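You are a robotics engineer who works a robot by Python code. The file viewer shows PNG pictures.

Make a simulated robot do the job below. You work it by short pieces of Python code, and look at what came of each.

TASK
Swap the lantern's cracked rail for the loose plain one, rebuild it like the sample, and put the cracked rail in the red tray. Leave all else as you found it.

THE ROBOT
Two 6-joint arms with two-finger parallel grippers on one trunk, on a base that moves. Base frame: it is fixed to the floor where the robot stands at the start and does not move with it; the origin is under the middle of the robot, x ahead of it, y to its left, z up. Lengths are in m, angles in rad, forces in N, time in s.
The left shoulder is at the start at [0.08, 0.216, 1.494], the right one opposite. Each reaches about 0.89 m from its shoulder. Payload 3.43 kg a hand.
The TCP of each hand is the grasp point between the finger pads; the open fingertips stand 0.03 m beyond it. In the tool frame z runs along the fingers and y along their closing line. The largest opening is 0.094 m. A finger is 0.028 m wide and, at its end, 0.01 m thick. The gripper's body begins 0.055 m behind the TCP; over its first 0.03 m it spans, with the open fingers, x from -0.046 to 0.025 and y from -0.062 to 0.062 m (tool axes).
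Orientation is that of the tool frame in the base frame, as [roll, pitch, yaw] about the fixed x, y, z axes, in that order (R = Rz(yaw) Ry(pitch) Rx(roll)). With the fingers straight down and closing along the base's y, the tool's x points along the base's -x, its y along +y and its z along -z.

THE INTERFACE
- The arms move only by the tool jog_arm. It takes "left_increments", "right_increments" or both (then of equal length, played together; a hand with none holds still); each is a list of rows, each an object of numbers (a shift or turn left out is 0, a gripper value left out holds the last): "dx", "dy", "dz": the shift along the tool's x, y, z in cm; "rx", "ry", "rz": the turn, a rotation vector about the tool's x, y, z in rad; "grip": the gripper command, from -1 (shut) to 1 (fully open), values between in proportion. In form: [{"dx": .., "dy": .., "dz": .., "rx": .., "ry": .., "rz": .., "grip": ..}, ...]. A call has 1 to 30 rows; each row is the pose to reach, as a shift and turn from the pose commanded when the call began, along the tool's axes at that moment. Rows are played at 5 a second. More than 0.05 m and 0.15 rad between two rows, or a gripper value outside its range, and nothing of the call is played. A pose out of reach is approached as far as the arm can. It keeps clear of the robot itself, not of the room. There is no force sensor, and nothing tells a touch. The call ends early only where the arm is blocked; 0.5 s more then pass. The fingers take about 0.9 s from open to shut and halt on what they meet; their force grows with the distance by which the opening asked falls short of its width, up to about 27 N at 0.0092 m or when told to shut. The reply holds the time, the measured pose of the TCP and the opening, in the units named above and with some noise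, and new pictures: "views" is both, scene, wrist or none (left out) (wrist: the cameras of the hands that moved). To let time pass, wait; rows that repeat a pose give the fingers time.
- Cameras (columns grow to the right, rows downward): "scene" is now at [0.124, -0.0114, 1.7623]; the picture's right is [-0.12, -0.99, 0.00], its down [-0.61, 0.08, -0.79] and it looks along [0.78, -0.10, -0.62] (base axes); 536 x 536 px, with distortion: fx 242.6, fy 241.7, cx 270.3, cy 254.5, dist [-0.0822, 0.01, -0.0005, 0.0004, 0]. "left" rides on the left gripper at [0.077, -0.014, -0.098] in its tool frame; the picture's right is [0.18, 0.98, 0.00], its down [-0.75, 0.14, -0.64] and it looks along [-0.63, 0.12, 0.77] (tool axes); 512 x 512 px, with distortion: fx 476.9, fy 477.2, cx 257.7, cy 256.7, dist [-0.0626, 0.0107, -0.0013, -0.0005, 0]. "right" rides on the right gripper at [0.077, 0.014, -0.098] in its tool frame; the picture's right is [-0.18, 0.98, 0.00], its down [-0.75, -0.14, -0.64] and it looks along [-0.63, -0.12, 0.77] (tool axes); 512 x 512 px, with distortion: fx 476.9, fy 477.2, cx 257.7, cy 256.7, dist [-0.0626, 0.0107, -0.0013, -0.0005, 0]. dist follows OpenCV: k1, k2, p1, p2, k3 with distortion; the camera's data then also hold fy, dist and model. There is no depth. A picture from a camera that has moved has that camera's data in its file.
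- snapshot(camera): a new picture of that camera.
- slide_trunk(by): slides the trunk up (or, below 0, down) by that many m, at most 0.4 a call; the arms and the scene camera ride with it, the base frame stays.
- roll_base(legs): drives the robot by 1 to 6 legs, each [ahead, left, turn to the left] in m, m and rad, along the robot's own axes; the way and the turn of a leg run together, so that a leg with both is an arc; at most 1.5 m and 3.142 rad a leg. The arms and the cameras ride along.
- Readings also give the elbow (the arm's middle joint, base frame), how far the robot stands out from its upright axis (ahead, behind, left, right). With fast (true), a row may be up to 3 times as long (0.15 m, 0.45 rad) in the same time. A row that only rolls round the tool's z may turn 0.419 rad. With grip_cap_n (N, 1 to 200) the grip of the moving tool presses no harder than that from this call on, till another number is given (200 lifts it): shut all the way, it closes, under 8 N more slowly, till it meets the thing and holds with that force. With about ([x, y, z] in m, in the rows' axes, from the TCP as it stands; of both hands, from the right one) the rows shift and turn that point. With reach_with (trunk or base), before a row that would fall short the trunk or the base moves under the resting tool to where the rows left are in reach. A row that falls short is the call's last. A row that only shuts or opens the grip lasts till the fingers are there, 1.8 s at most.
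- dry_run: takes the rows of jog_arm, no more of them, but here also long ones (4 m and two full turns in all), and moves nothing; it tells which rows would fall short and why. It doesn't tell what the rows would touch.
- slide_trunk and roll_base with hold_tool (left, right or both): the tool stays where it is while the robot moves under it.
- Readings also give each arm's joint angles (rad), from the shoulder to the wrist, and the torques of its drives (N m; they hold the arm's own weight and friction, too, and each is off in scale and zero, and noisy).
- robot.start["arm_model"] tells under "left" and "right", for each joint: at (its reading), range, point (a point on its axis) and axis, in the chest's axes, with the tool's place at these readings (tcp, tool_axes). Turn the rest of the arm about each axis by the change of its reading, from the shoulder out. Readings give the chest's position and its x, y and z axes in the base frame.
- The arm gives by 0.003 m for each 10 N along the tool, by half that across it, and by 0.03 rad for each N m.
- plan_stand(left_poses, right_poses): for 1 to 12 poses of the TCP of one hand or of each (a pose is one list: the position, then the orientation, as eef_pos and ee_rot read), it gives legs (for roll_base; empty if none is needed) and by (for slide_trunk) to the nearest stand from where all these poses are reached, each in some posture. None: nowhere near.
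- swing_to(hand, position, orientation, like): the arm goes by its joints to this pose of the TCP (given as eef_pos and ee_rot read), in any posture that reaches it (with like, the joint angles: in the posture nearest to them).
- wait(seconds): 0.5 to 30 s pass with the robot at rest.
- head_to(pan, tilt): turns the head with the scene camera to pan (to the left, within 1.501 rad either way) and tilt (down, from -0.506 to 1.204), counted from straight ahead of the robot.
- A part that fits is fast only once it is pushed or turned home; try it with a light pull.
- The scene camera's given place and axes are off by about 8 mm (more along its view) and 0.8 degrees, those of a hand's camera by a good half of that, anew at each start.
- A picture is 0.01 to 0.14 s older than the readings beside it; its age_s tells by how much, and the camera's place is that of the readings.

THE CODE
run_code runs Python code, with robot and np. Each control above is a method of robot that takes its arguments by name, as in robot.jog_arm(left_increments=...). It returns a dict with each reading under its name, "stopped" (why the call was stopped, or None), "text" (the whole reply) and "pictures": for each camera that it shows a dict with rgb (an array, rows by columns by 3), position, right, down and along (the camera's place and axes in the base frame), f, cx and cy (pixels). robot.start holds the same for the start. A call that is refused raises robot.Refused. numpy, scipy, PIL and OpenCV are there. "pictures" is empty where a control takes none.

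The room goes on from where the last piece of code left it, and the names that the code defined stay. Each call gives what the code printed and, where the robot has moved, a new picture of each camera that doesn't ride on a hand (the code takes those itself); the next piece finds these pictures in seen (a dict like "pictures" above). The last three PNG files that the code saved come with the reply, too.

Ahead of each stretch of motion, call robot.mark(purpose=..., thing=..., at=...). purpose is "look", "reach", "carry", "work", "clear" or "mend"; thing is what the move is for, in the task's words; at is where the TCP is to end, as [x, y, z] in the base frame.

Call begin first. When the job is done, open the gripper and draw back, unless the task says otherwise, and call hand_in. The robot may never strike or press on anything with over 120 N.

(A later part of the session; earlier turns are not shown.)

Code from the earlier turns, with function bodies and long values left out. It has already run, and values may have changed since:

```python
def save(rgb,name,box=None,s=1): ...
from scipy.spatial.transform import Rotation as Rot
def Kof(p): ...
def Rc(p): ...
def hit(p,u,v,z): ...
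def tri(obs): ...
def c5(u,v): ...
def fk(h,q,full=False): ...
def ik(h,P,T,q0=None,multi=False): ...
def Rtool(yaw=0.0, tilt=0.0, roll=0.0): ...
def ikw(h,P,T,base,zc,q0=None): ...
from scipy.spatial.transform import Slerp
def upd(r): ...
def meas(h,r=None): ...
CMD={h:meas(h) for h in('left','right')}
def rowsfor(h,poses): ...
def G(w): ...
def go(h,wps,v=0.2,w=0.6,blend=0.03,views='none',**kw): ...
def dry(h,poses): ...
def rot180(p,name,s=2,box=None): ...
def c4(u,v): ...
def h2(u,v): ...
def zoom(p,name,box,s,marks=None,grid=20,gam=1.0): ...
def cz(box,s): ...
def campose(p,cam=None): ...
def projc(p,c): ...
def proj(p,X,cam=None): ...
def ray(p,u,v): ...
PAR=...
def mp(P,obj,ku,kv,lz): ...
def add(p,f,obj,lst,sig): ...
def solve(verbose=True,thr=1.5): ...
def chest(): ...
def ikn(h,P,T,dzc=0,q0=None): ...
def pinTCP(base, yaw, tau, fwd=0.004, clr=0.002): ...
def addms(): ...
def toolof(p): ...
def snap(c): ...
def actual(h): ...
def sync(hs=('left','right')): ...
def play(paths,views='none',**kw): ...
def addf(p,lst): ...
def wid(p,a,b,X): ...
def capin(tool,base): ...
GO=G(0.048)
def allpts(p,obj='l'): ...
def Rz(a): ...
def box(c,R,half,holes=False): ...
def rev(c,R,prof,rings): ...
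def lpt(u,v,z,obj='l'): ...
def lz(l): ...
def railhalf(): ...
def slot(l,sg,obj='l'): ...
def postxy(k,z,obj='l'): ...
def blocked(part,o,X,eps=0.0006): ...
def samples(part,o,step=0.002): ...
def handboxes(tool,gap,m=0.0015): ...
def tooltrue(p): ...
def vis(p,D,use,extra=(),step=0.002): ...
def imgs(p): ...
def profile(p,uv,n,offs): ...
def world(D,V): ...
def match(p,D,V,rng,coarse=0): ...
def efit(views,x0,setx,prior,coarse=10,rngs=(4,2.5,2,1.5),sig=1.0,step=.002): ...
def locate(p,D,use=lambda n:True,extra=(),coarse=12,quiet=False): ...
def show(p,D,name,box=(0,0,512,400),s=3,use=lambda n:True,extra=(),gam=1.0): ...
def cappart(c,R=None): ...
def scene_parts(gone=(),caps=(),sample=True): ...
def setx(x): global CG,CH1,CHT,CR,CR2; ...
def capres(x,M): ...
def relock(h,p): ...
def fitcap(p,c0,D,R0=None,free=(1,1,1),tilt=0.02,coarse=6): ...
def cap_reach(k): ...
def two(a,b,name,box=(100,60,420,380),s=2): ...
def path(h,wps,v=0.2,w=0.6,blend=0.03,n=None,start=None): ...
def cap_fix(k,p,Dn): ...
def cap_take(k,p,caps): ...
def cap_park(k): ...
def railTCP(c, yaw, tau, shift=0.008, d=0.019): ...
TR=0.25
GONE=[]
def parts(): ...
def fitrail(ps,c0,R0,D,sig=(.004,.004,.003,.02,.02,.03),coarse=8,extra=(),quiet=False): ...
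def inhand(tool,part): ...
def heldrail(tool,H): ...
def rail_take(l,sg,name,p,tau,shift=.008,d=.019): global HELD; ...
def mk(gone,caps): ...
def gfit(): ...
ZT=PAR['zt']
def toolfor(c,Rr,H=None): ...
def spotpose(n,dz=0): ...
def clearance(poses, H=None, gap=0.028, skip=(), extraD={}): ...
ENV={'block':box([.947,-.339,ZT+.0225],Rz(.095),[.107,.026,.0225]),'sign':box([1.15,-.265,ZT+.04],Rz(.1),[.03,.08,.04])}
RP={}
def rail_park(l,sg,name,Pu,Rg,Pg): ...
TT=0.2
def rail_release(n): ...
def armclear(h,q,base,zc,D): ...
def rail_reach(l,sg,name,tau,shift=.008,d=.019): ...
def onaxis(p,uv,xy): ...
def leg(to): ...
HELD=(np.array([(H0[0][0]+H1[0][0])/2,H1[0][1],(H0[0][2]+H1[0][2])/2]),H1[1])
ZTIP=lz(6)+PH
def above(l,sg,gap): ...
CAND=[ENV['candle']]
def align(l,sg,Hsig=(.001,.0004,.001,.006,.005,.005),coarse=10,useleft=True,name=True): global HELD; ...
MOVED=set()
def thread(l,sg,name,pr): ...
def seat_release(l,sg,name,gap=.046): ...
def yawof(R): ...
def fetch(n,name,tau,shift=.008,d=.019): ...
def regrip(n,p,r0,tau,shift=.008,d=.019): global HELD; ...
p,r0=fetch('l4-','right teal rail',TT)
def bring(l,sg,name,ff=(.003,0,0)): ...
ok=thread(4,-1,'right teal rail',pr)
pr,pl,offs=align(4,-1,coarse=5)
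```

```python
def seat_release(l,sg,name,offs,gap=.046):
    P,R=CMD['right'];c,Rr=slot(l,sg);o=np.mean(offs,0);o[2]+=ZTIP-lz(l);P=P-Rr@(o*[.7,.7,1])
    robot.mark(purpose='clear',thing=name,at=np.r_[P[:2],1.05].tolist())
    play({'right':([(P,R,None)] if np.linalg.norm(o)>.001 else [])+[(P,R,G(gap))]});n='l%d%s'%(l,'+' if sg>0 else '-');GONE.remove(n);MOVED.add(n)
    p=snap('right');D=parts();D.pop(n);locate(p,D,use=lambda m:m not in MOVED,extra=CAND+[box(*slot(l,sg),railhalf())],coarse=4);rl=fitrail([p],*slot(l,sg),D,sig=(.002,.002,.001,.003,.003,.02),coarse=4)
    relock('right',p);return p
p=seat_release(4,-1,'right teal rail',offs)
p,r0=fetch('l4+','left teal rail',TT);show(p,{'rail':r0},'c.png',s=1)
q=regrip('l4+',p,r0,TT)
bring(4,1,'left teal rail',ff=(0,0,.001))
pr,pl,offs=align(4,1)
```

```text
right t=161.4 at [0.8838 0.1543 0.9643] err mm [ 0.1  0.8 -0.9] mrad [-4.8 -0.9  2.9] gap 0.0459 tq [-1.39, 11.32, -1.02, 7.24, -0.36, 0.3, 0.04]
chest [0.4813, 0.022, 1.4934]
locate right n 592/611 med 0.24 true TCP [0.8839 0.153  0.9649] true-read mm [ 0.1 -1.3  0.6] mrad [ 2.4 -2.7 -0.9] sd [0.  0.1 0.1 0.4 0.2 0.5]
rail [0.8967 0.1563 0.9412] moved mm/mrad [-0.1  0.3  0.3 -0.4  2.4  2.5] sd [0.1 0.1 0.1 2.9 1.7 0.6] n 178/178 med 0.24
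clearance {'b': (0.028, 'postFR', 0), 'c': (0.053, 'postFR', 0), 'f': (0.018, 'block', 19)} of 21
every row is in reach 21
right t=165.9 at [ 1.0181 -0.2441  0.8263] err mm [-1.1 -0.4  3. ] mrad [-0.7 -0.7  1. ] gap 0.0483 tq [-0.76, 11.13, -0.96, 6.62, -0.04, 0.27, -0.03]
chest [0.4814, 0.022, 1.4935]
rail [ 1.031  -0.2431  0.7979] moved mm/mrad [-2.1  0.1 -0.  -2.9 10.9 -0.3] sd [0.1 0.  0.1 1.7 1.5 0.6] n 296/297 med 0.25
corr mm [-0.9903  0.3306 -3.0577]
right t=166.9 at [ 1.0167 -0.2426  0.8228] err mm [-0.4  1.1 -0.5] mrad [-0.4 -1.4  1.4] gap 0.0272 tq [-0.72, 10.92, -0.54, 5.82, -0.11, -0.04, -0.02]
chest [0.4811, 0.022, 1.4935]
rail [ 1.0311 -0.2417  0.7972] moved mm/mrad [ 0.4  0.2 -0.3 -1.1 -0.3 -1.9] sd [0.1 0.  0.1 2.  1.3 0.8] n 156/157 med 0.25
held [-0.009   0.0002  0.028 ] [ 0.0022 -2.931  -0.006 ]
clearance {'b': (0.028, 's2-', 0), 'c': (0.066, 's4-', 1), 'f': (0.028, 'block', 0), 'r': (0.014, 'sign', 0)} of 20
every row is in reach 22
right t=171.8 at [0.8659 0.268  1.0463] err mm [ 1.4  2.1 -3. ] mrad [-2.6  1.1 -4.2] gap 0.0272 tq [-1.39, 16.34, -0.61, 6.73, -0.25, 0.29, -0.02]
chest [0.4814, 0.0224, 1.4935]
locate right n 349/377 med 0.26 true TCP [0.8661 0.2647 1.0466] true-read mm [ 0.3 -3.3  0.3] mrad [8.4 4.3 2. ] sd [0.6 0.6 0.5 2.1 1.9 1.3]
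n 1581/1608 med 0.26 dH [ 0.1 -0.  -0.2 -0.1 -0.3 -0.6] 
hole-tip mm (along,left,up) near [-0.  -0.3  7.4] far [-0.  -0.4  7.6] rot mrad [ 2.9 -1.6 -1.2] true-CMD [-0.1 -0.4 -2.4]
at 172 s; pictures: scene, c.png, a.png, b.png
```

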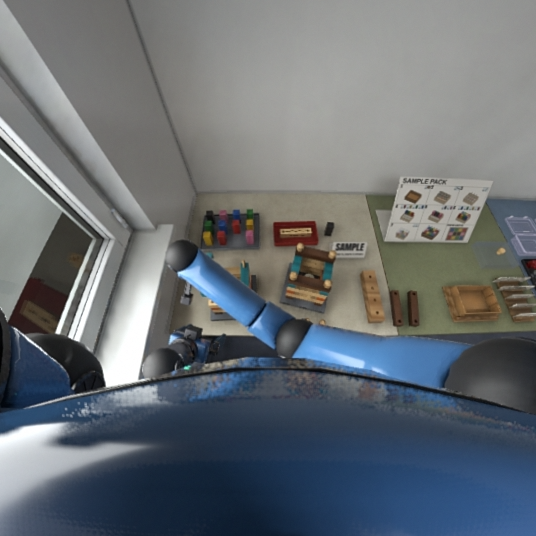

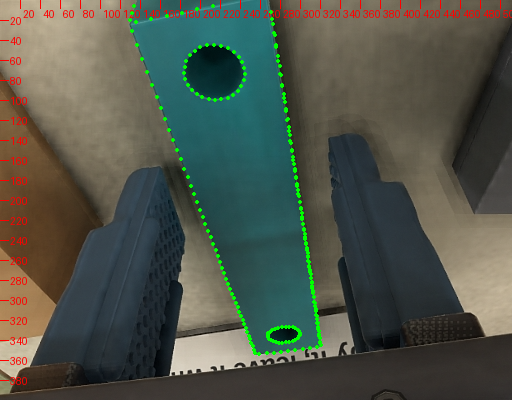

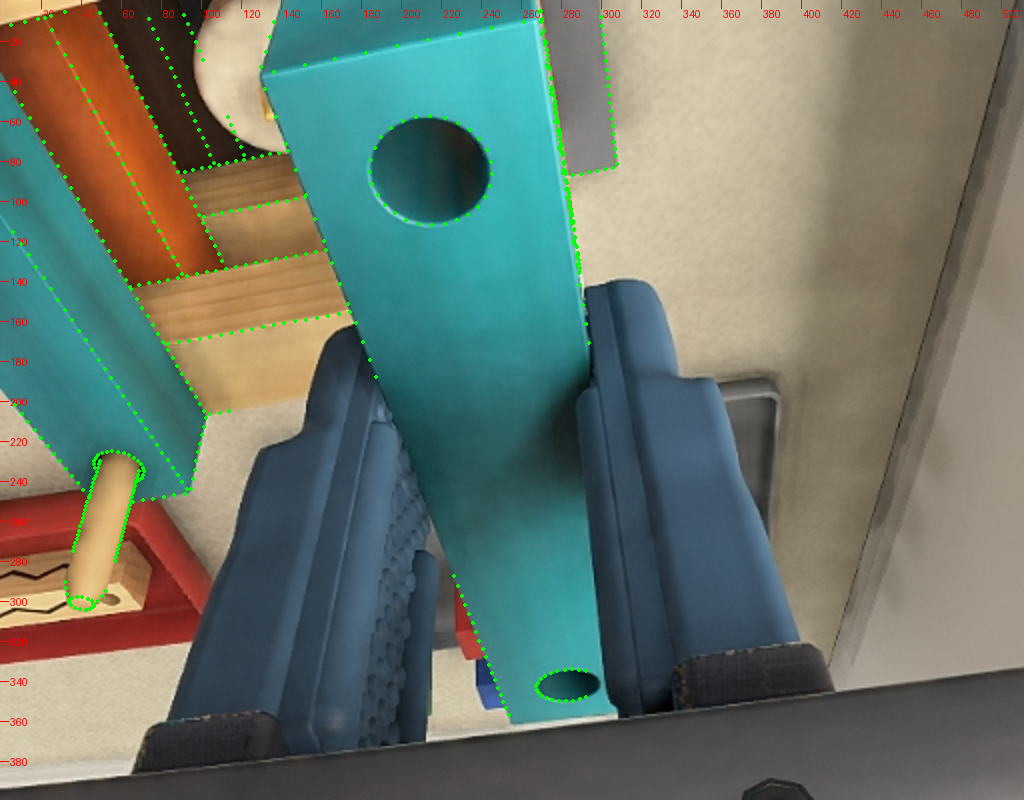

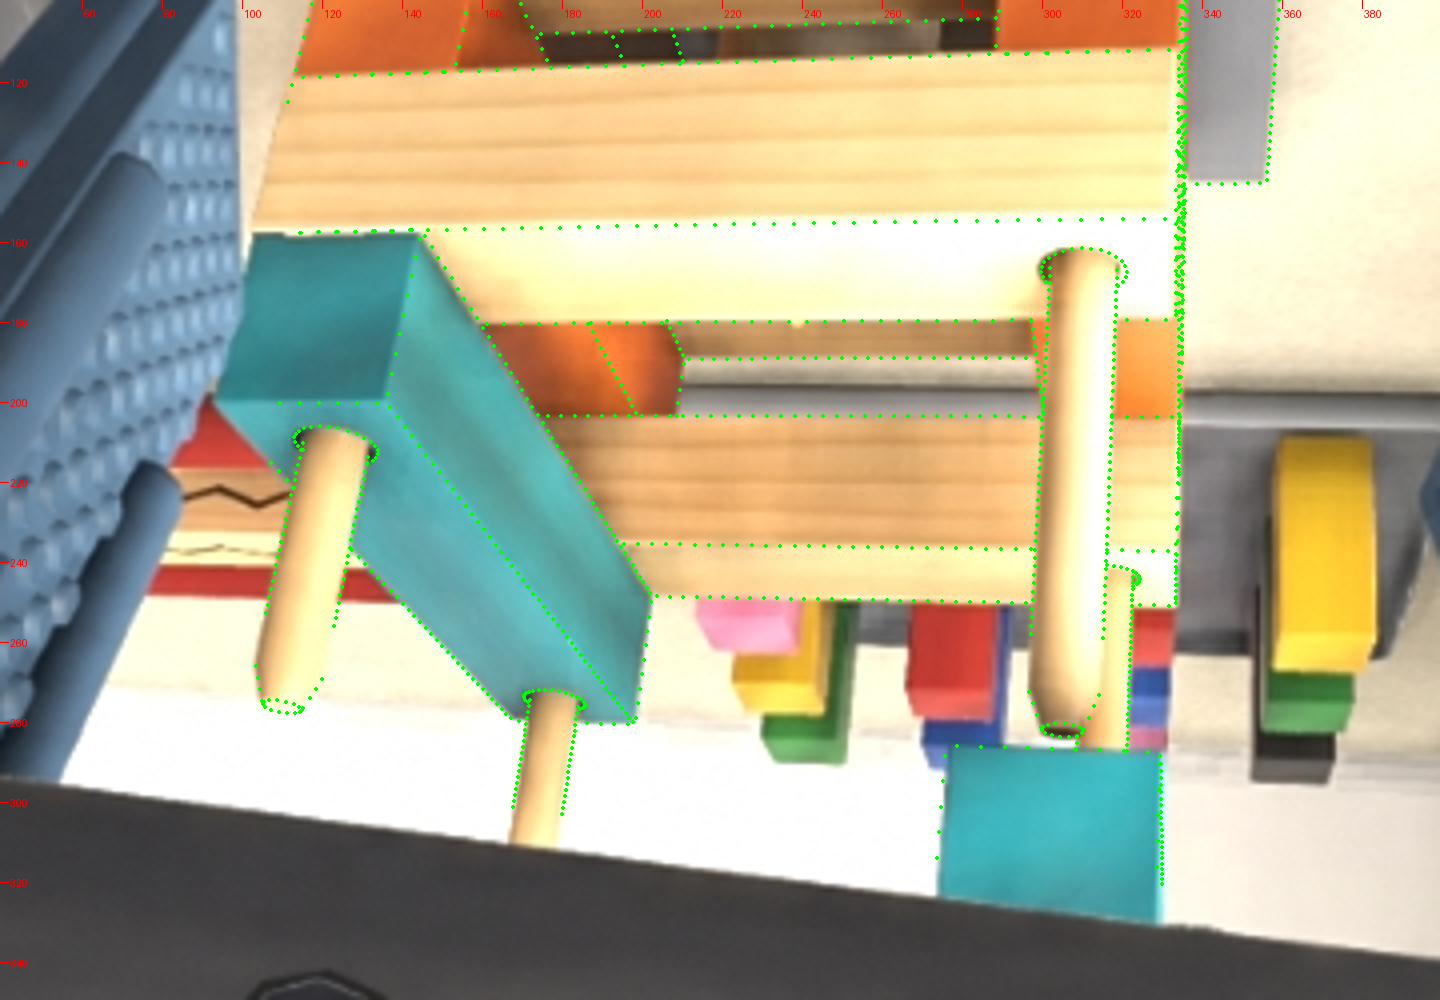

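```python
ok=thread(4,1,'left teal rail',pr);print(ok)
pr,pl,offs=align(4,1,coarse=5);print('seat gap mm',[(o[2]+ZTIP-lz(4))*1e3 for o in offs])
```

```text
right t=173.2 at [0.8646 0.2692 1.0229] err mm [ 0.3  3.4 -0.5] mrad [-1.3  2.7 -5.3] gap 0.0272 tq [-0.64, 16.66, -0.86, 7.37, -0.46, 0.32, -0.02]
chest [0.4811, 0.0223, 1.4934]
right t=174.6 at [0.8656 0.2688 0.967 ] err mm [1.2 2.9 1. ] mrad [-3.8  5.6 -2.7] gap 0.0272 tq [-0.81, 14.98, -0.92, 5.62, -0.16, 0.55, -0.07]
chest [0.4811, 0.0221, 1.4935]
True
locate right n 239/325 med 0.27 true TCP [0.8647 0.267  0.968 ] true-read mm [-0.9 -1.8  1. ] mrad [ 1.1 -1.1 -7.4] sd [0.1 0.1 0.2 0.8 0.5 0.9]
n 1461/1487 med 0.26 dH [ 0.2 -0.1 -0.  -0.9 -1.3  0.1] 
hole-tip mm (along,left,up) near [  0.5   0.6 -72. ] far [  0.5  -0.1 -72.2] rot mrad [-1.7  1.  -6.3] true-CMD [0.4 0.5 1.4]
seat gap mm [np.float64(0.7935128347841269), np.float64(0.6810733376986233)]
at 175 s; pictures: scene, a.png, b.png
```

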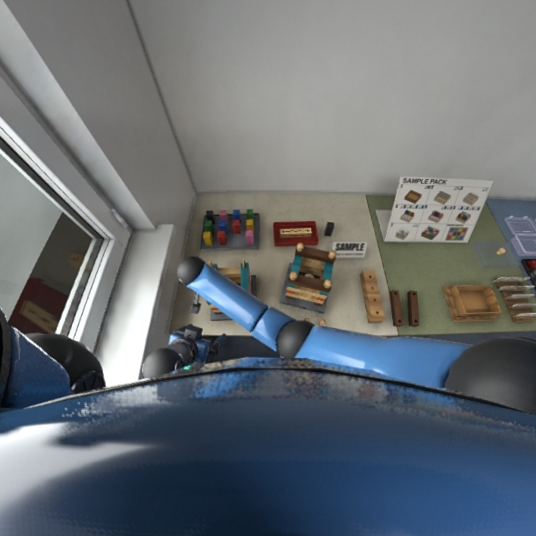

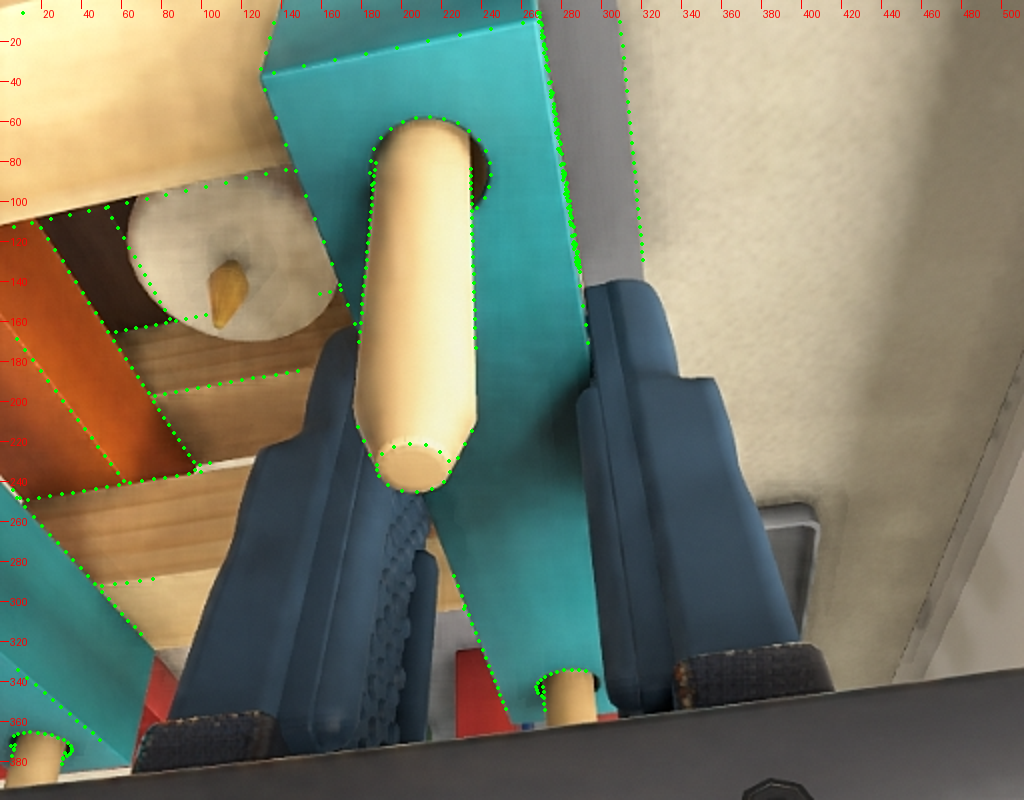

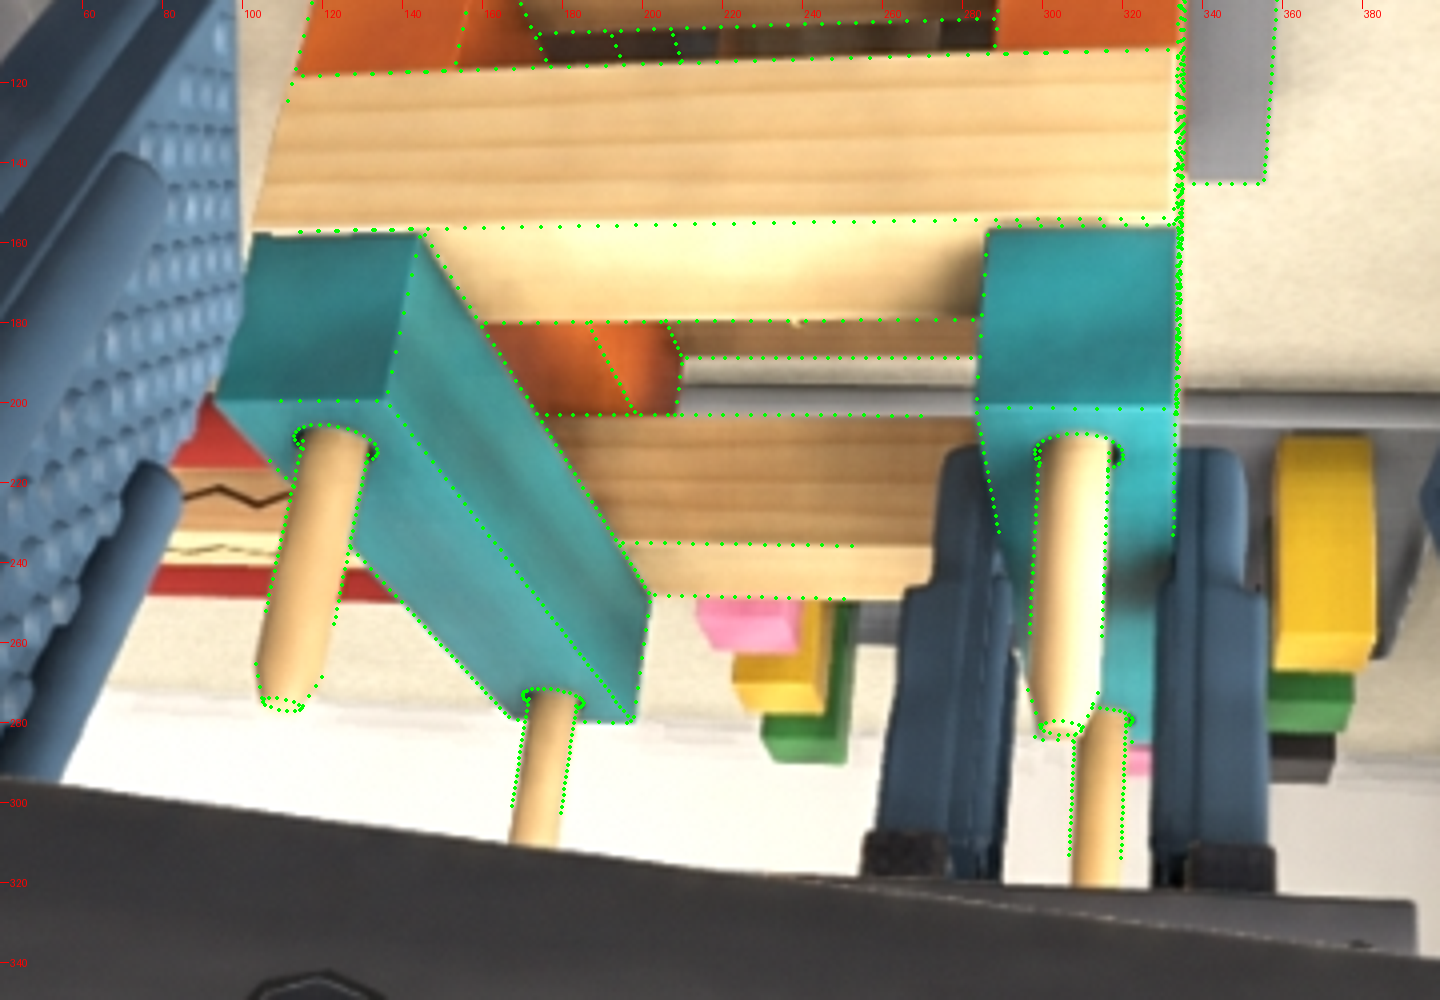

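```python
p=seat_release(4,1,'left teal rail',offs)
p,r0=fetch('l5+','back brown top rail',TR);show(p,{'rail':r0},'c.png',s=1)
q=regrip('l5+',p,r0,TR)
bring(5,1,'back brown top rail',ff=(0,0,.001))
pr,pl,offs=align(5,1)
```

```text
right t=175.4 at [0.8663 0.2678 0.965 ] err mm [ 2.3  2.3 -0.3] mrad [-3.8 -1.5 -5.1] gap 0.046 tq [-1.59, 15.68, -0.54, 7.38, -0.28, 0.27, -0.04]
chest [0.4814, 0.0221, 1.4934]
locate right n 523/609 med 0.21 true TCP [0.8665 0.2655 0.9643] true-read mm [ 0.2 -2.4 -0.8] mrad [-1.9  4.9 -1.6] sd [0.1 0.2 0.2 0.9 0.4 0.7]
rail [0.8791 0.2687 0.9412] moved mm/mrad [ 0.2  0.2  0.3 -0.2 -0.9 -4.3] sd [0.2 0.  0.1 1.5 1.8 0.5] n 221/251 med 0.04
clearance {'b': (0.028, 'postFL', 0), 'c': (0.053, 'postFL', 0), 'f': (0.009, 'l5-p', 22)} of 24
every row is in reach 24
right t=180.6 at [ 0.8906 -0.4344  0.8253] err mm [2.6 1.5 2.4] mrad [-0.  -1.   6.2] gap 0.0479 tq [-1.18, 8.74, -0.47, 6.74, 0.05, 0.24, 0.07]
chest [0.4813, 0.0218, 1.4935]
rail [ 0.9043 -0.4349  0.7972] moved mm/mrad [ 0.9  0.9 -0.7 -8.7  2.3 -0. ] sd [0.1 0.  0.1 2.  1.4 0.6] n 298/302 med 0.25
corr mm [-1.7462 -0.5569 -3.0349]
right t=181.6 at [ 0.889  -0.4348  0.8228] err mm [0.1 0.1 0.5] mrad [-1.3  0.5 -0.2] gap 0.0269 tq [-1.36, 9.22, -1.13, 6.37, 0.18, 0.23, 0.03]
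chest [0.4812, 0.0219, 1.4934]
rail [ 0.9046 -0.4349  0.7977] moved mm/mrad [ 0.2 -0.  -0.  -2.1 -0.5  1. ] sd [0.1 0.1 0.1 2.3 1.2 0.8] n 165/167 med 0.25
held [-0.009  -0.      0.0281] [-0.0035 -2.8897 -0.0155]
clearance {'b': (0.051, 'block', 0), 'c': (0.079, 'block', 0), 'f': (0.02, 'l5-p', 0), 'r': (0.026, 'scapFL', 14)} of 19
every row is in reach 21
right t=186.3 at [0.9466 0.2062 1.0475] err mm [-0.2  0.4 -1.4] mrad [ 2.1  3.5 -0.4] gap 0.0269 tq [-1.16, 16.89, -1.26, 7.15, 0.11, 0.19, -0.03]
chest [0.4813, 0.0222, 1.4935]
locate right n 137/187 med 0.04 true TCP [0.947  0.2066 1.047 ] true-read mm [ 0.4  0.4 -0.4] mrad [ 0.8  1.  -2.1] sd [1.2 0.7 1.6 3.  3.2 2.3]
n 1271/1329 med 0.25 dH [-0.1  0.2  0.4  1.1  3.7  1.1] 
hole-tip mm (along,left,up) near [-0.2 -0.3  9.9] far [-0.2 -0.4 10. ] rot mrad [ 3.6 -1.  -0.4] true-CMD [ 0.7 -0.  -0.5]
at 186 s; pictures: scene, c.png, a.png, b.png
```

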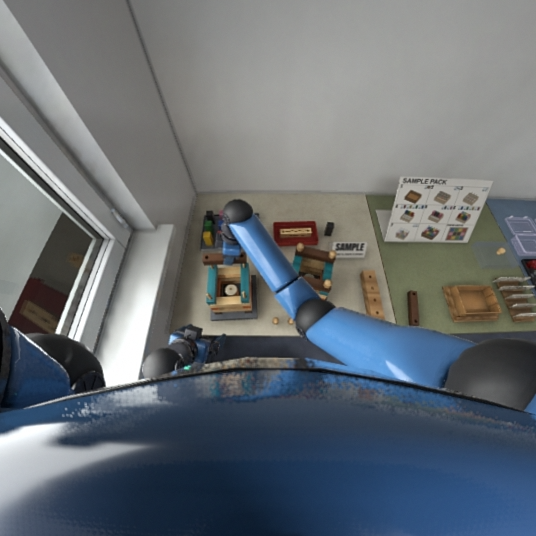

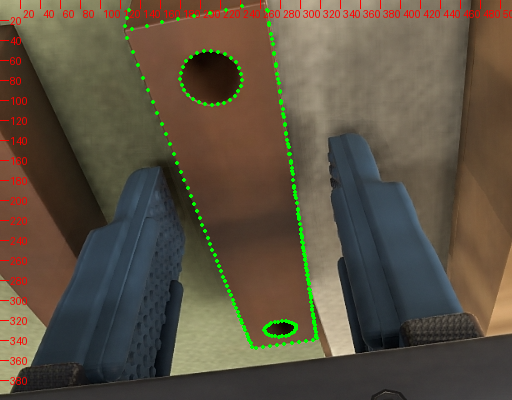

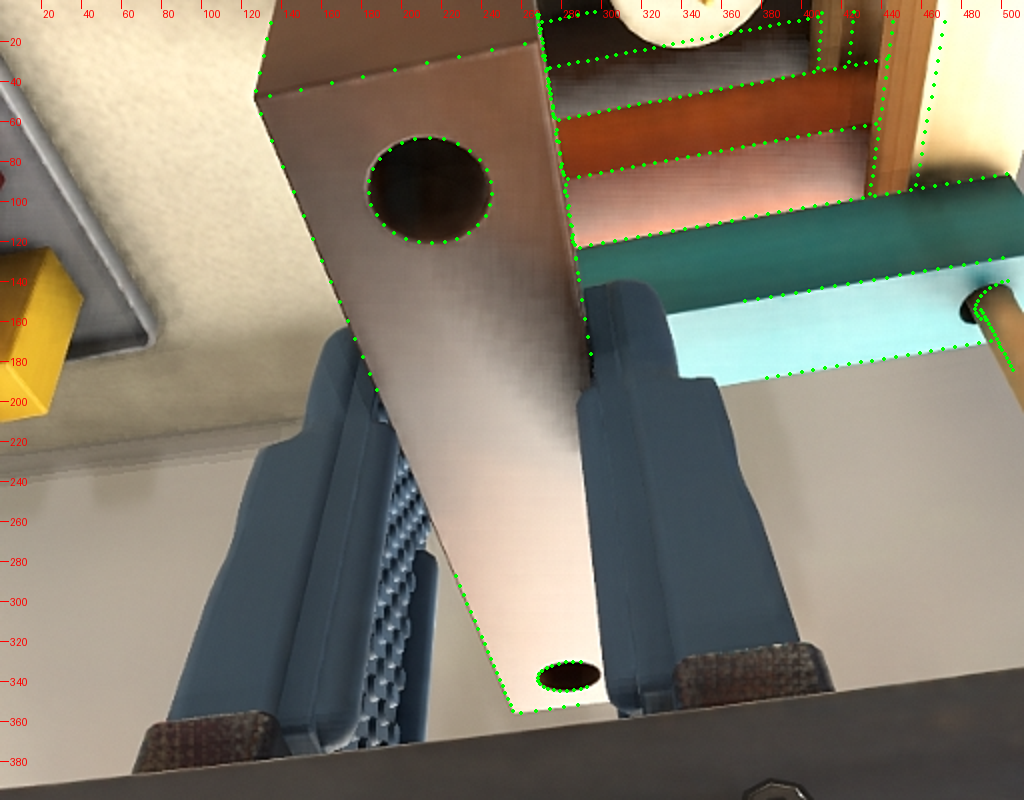

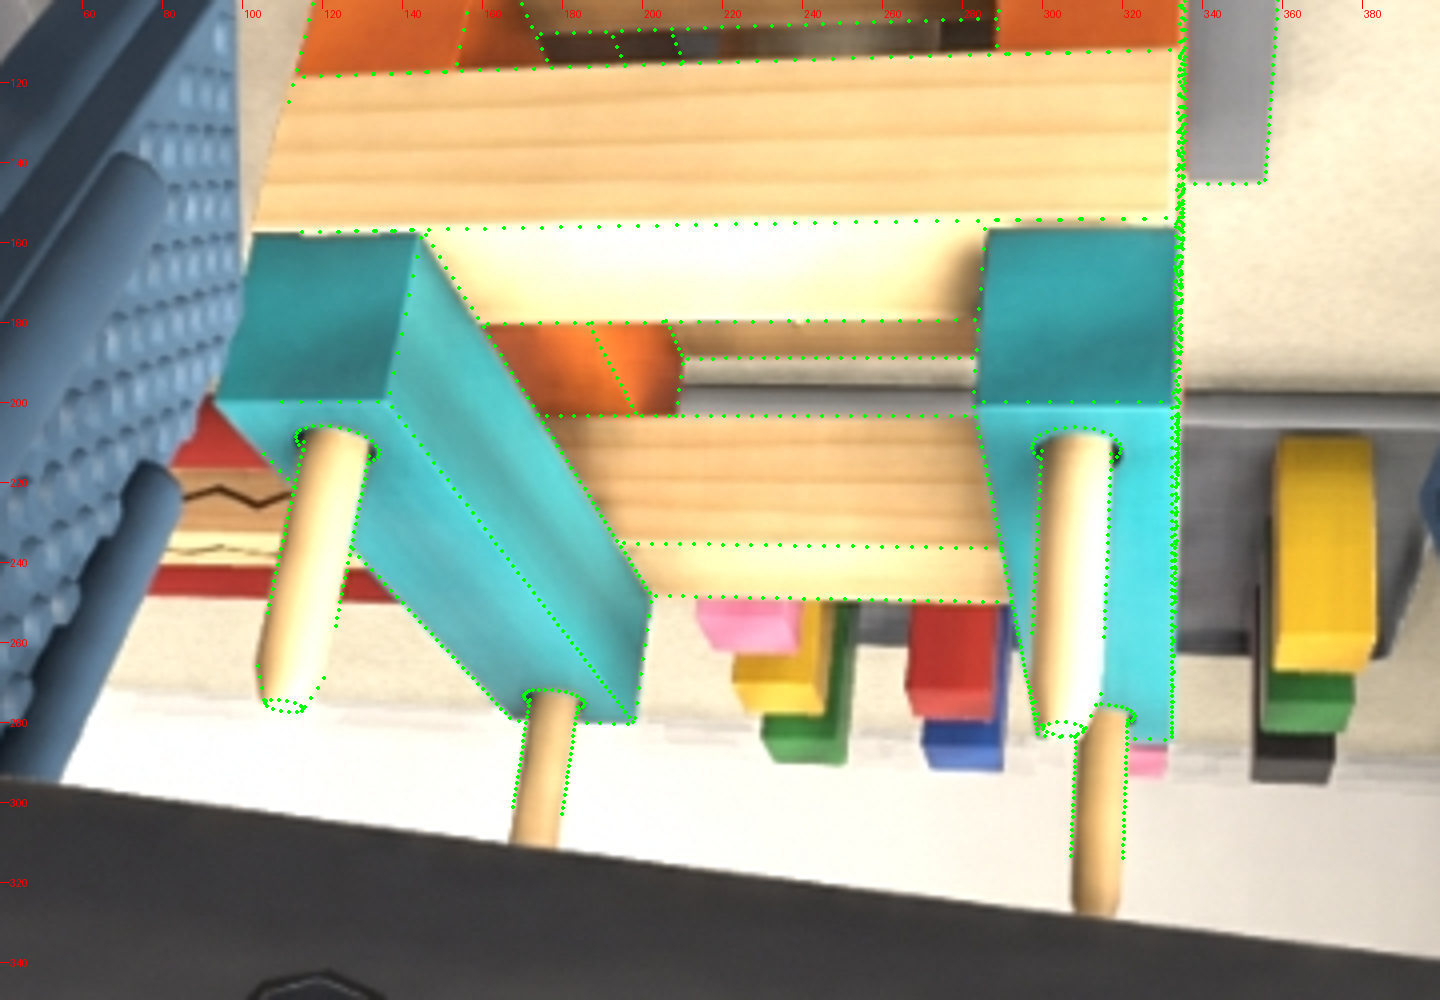

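```python
MOVED_=set(MOVED);MOVED.clear()
pr,pl,offs=align(5,1,coarse=14)
show(pr,parts(),'b.png',(260,0,512,220),5,extra=CAND+[heldrail(tooltrue(pr),HELD)])
```

```text
locate right n 381/425 med 0.09 true TCP [0.9457 0.2061 1.0472] true-read mm [-0.9 -0.1 -0.2] mrad [1.7 4.6 3.2] sd [0.7 0.4 0.4 1.5 2.2 1.1]
n 1936/2011 med 0.24 dH [-0.1  0.1  0.1  0.8  1.2  0.3] 
hole-tip mm (along,left,up) near [0.4 1.6 9. ] far [0.4 2.  9. ] rot mrad [8.8 0.1 3.5] true-CMD [-1.3  0.3 -1.6]
at 186 s; pictures: a.png, b.png
```

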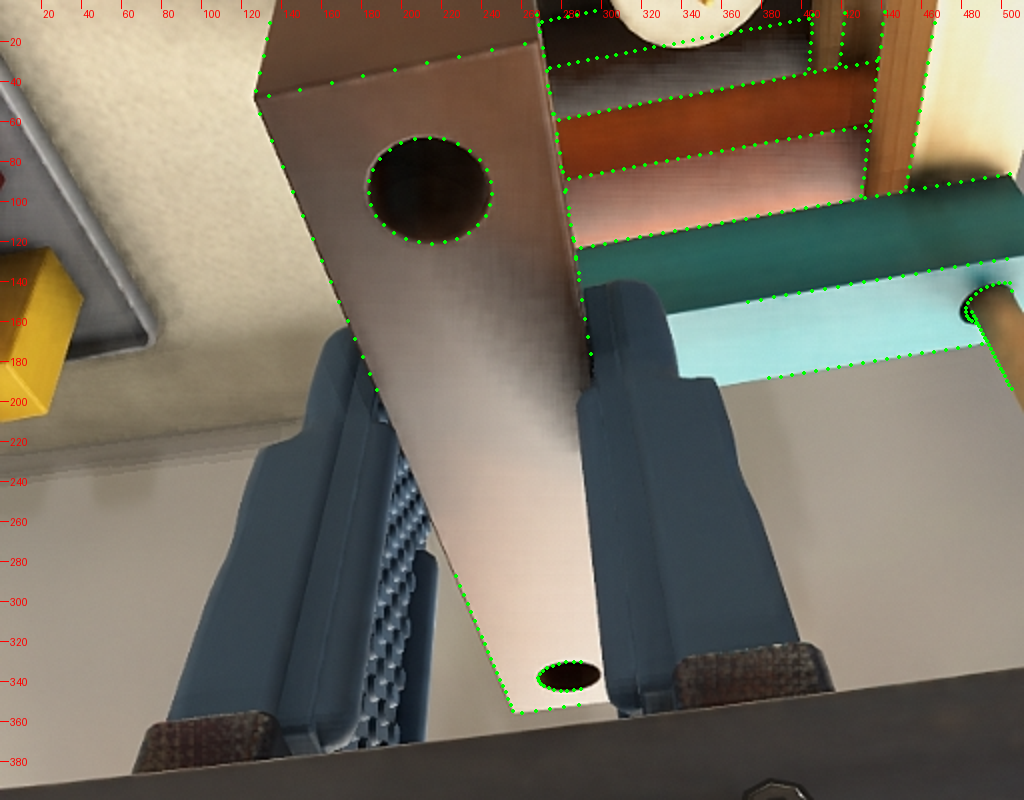

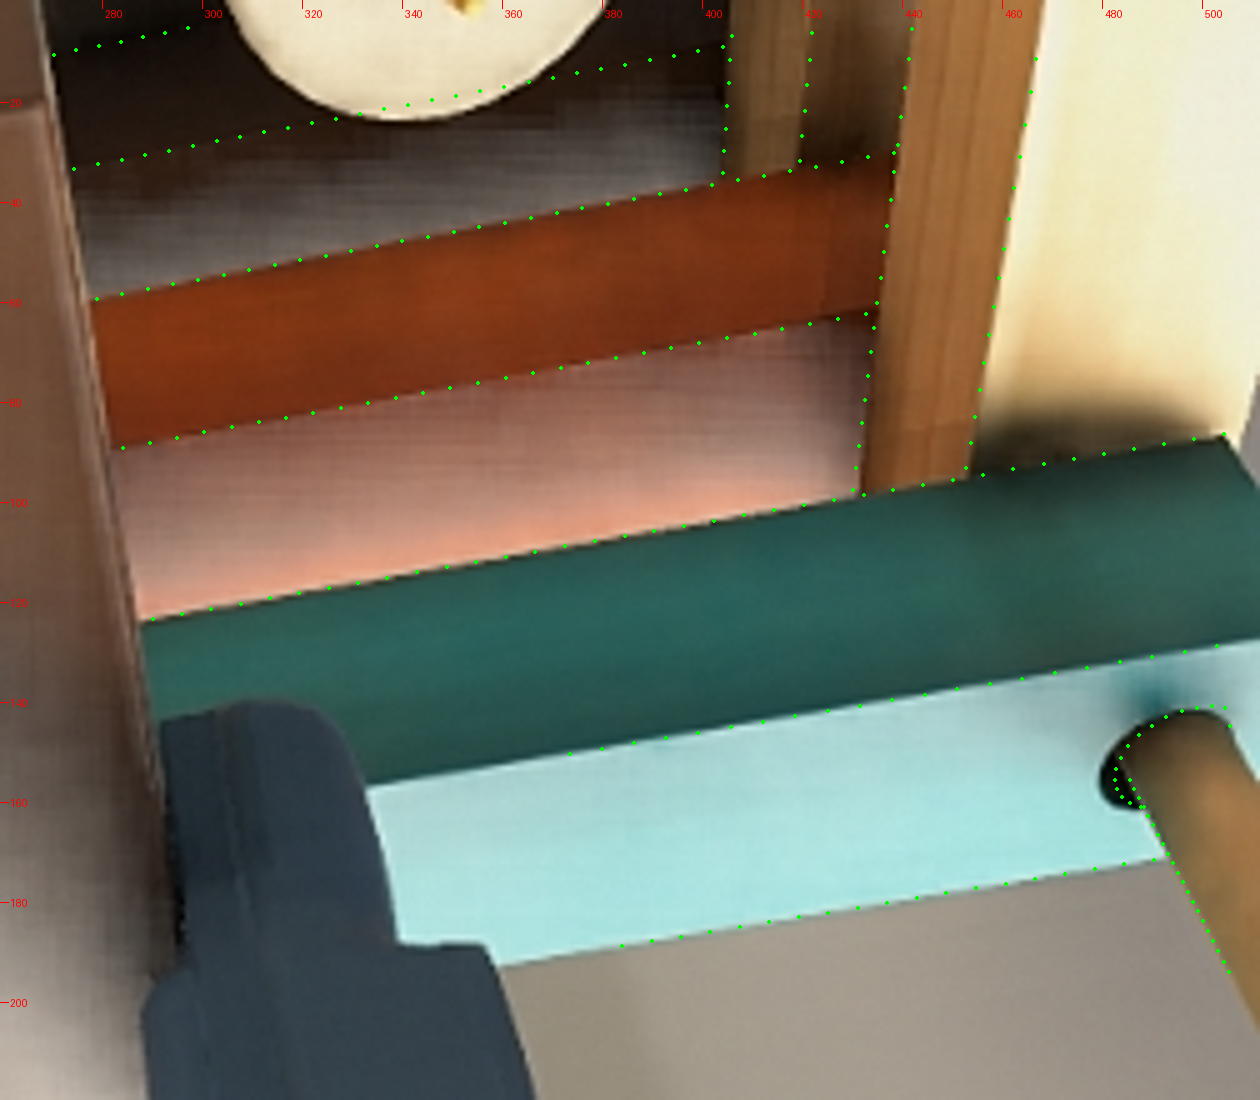

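```python
ok=thread(5,1,'back brown top rail',pr);print(ok)
pr,pl,offs=align(5,1,coarse=6);print('seat gap mm',[(o[2]+ZTIP-lz(5))*1e3 for o in offs])
```

```text
right t=187.8 at [0.9476 0.2042 1.0236] err mm [ 0.6 -1.8  1.4] mrad [-1.4 -4.1  2.3] gap 0.0269 tq [-0.93, 16.71, -0.53, 6.85, 0.12, 0.29, 0.03]
chest [0.4813, 0.0222, 1.4935]
right t=188.8 at [0.948  0.2044 0.9957] err mm [ 1.  -1.6  1. ] mrad [-3.1 -4.6  1.7] gap 0.0269 tq [-0.42, 16.93, -0.73, 6.27, 0.08, 0.23, 0.02]
chest [0.4812, 0.0221, 1.4935]
True
locate right n 360/380 med 0.24 true TCP [0.9477 0.2065 0.9955] true-read mm [-0.3  2.1 -0.2] mrad [ 0.2  4.4 -3.2] sd [0.2 0.1 0.2 0.6 0.9 1.1]
n 1940/1994 med 0.25 dH [ 0.1 -0.  -0.1  0.2 -0.9  0.3] 
hole-tip mm (along,left,up) near [  0.4  -0.5 -42.2] far [  0.4  -0.6 -42.5] rot mrad [-3.9  2.2 -0.5] true-CMD [0.3 0.4 1.3]
seat gap mm [np.float64(0.6689879279648814), np.float64(0.4211686497188616)]
at 189 s; pictures: scene, a.png, b.png
```

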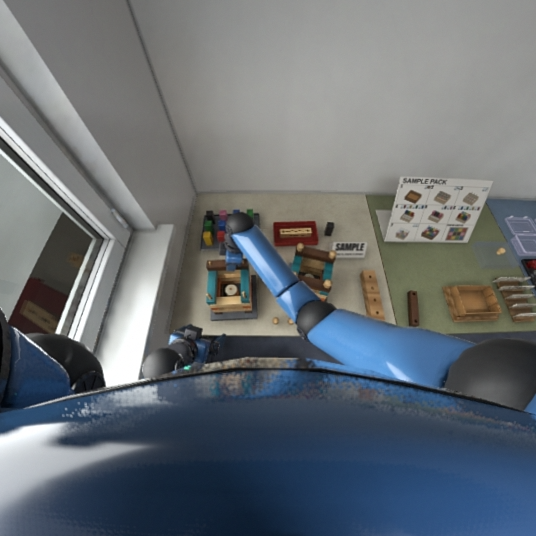

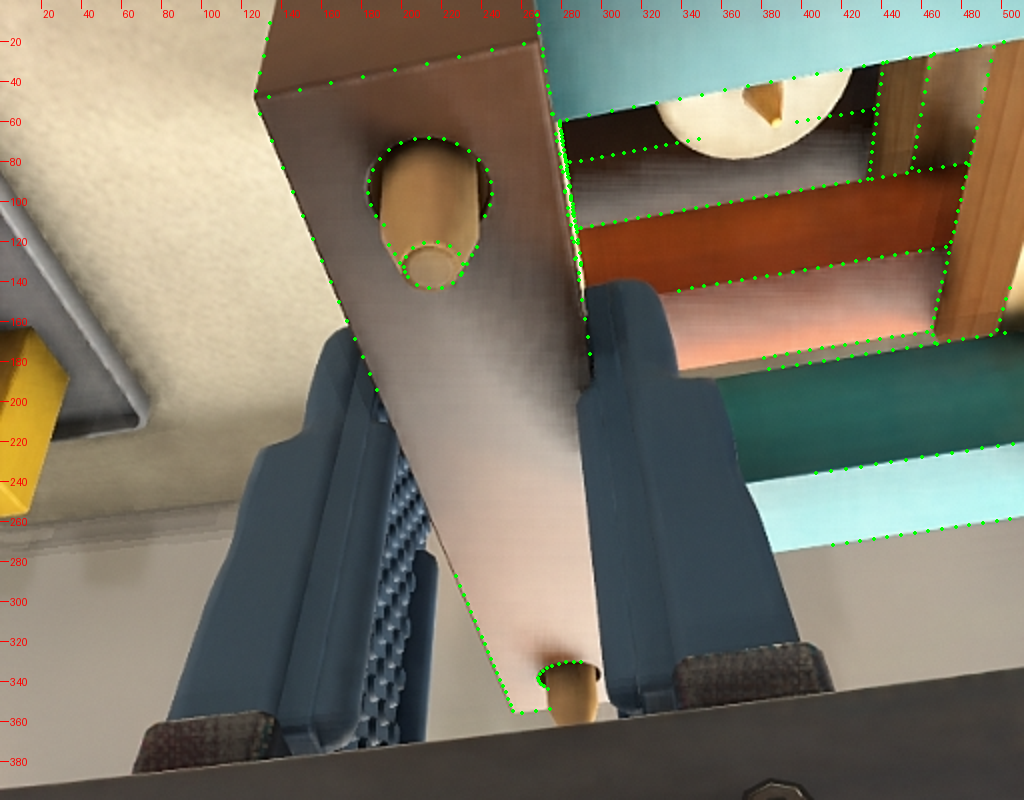

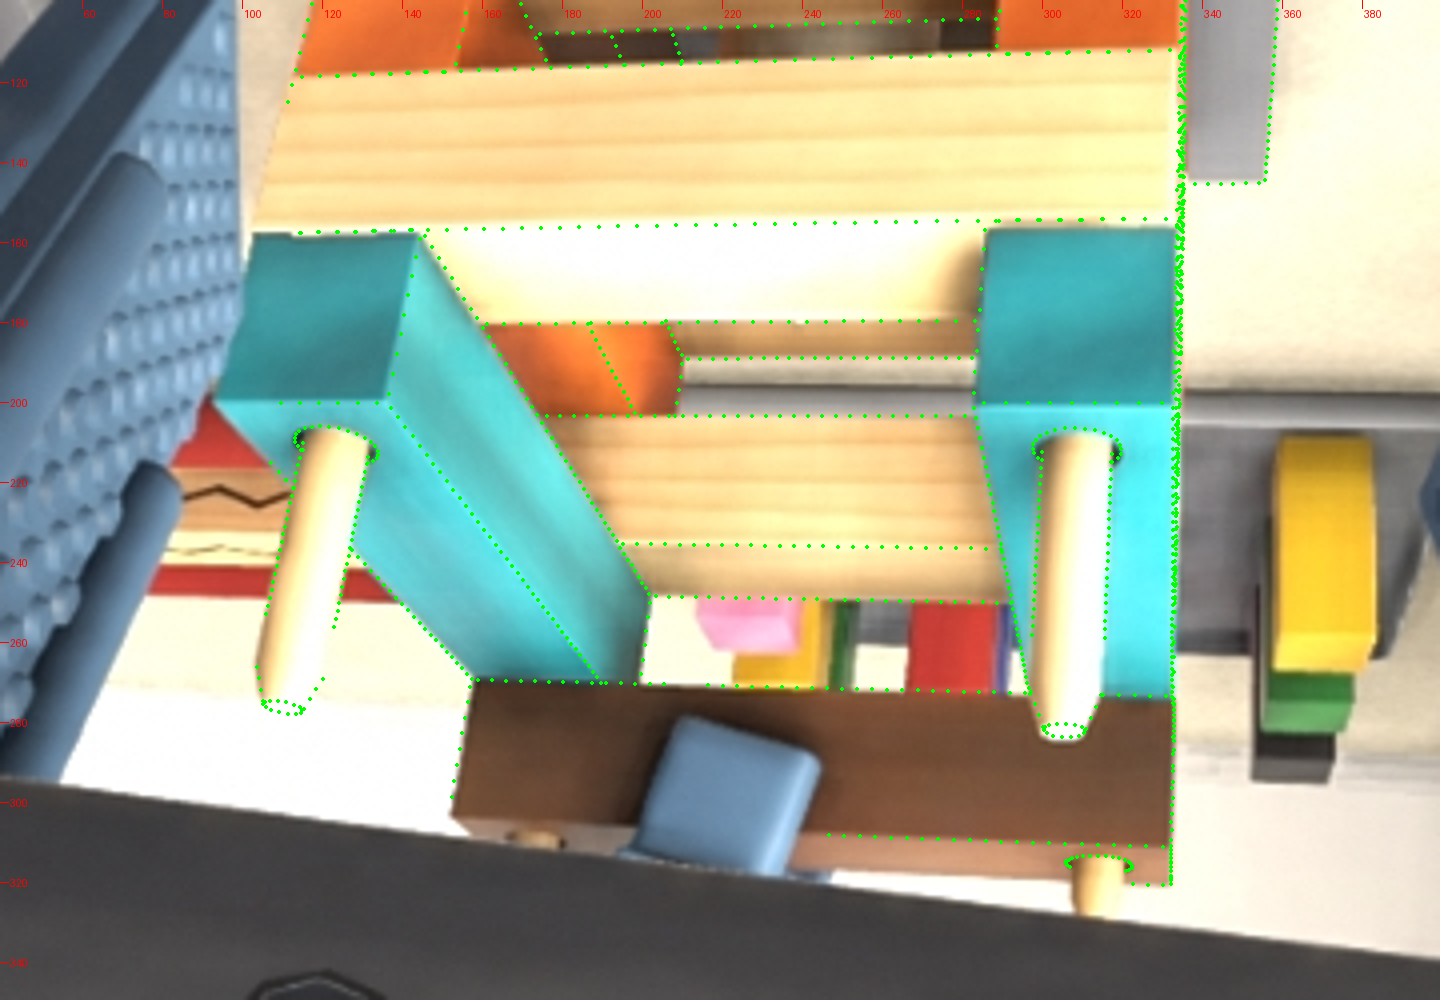

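```python
p=seat_release(5,1,'back brown top rail',offs)
p,r0=fetch('l5-','front brown top rail',TR);show(p,{'rail':r0},'c.png',s=1)
q=regrip('l5-',p,r0,TR)
bring(5,-1,'front brown top rail',ff=(0,0,.001));MOVED.clear()
pr,pl,offs=align(5,-1,coarse=12)
```

```text
right t=189.6 at [0.9475 0.2042 0.9958] err mm [ 0.8 -1.5  1.7] mrad [-3.5 -5.3  1.6] gap 0.0461 tq [-0.68, 15.92, -0.27, 7.66, 0.21, 0.23, -0.01]
chest [0.4813, 0.0221, 1.4934]
locate right n 408/430 med 0.24 true TCP [0.9468 0.2055 0.9943] true-read mm [-0.6  1.3 -1.5] mrad [ 0.3  2.6 -1.4] sd [0.1 0.1 0.2 0.6 0.8 0.9]
rail [0.9449 0.2221 0.9705] moved mm/mrad [ 0.7 -0.9 -0.4 -5.6  4.8 -2.6] sd [0.1 0.  0.1 2.  1.6 0.6] n 269/272 med 0.43
clearance {'b': (0.056, 'postBR', 0), 'c': (0.08, 'postBR', 0), 'f': (0.022, 'scapFL', 6)} of 23
every row is in reach 23
right t=194.6 at [ 0.8924 -0.5035  0.8237] err mm [-0.1  0.   0.8] mrad [-4.5 -4.  -1.8] gap 0.0479 tq [-1.5, 11.45, -0.49, 6.85, 0.01, 0.24, 0.02]
chest [0.4814, 0.0217, 1.4935]
rail [ 0.9077 -0.5057  0.7972] moved mm/mrad [ -0.1  -0.5  -0.7 -18.3   7.2   0.6] sd [0.1 0.  0.1 2.  1.4 0.6] n 306/310 med 0.26
corr mm [-0.037  -0.5074 -1.4529]
right t=195.6 at [ 0.8931 -0.5047  0.8238] err mm [ 0.8 -0.7  1.5] mrad [ 3.5 -3.8 -3.7] gap 0.0268 tq [-0.85, 12.45, -1.22, 6.71, 0.18, 0.18, 0.05]
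chest [0.4812, 0.0219, 1.4934]
rail [ 0.9084 -0.5064  0.7988] moved mm/mrad [-0.2  0.  -0.   0.8  1.4 -1.3] sd [0.1 0.1 0.1 3.  1.3 0.8] n 147/147 med 0.26
held [-0.0086  0.      0.028 ] [-0.0013 -2.8829 -0.0255]
clearance {'b': (0.083, 'block', 0), 'c': (0.112, 'block', 0), 'f': (0.034, 'scapFR', 12), 'r': (0.026, 'scapFR', 11)} of 20
every row is in reach 22
right t=200.5 at [0.8351 0.1875 1.0514] err mm [ 0.6 -0.6  2.7] mrad [ 5.8  1.  -4.7] gap 0.0268 tq [-0.97, 12.18, -0.5, 7.17, 0.13, 0.32, -0.01]
chest [0.4812, 0.0223, 1.4935]
locate right n 494/544 med 0.27 true TCP [0.8348 0.1878 1.0505] true-read mm [-0.3  0.3 -0.9] mrad [1.3 2.2 3.9] sd [0.3 0.2 0.1 0.9 1.3 0.8]
n 1984/2052 med 0.26 dH [ 0.4  0.  -0.1  0.6 -1.   1.1] 
hole-tip mm (along,left,up) near [ 0.7  0.6 12. ] far [ 0.7  0.1 12.6] rot mrad [ 2.9 -5.1 -3.9] true-CMD [-0.3 -0.   2.4]
at 200 s; pictures: scene, c.png, a.png, b.png
```

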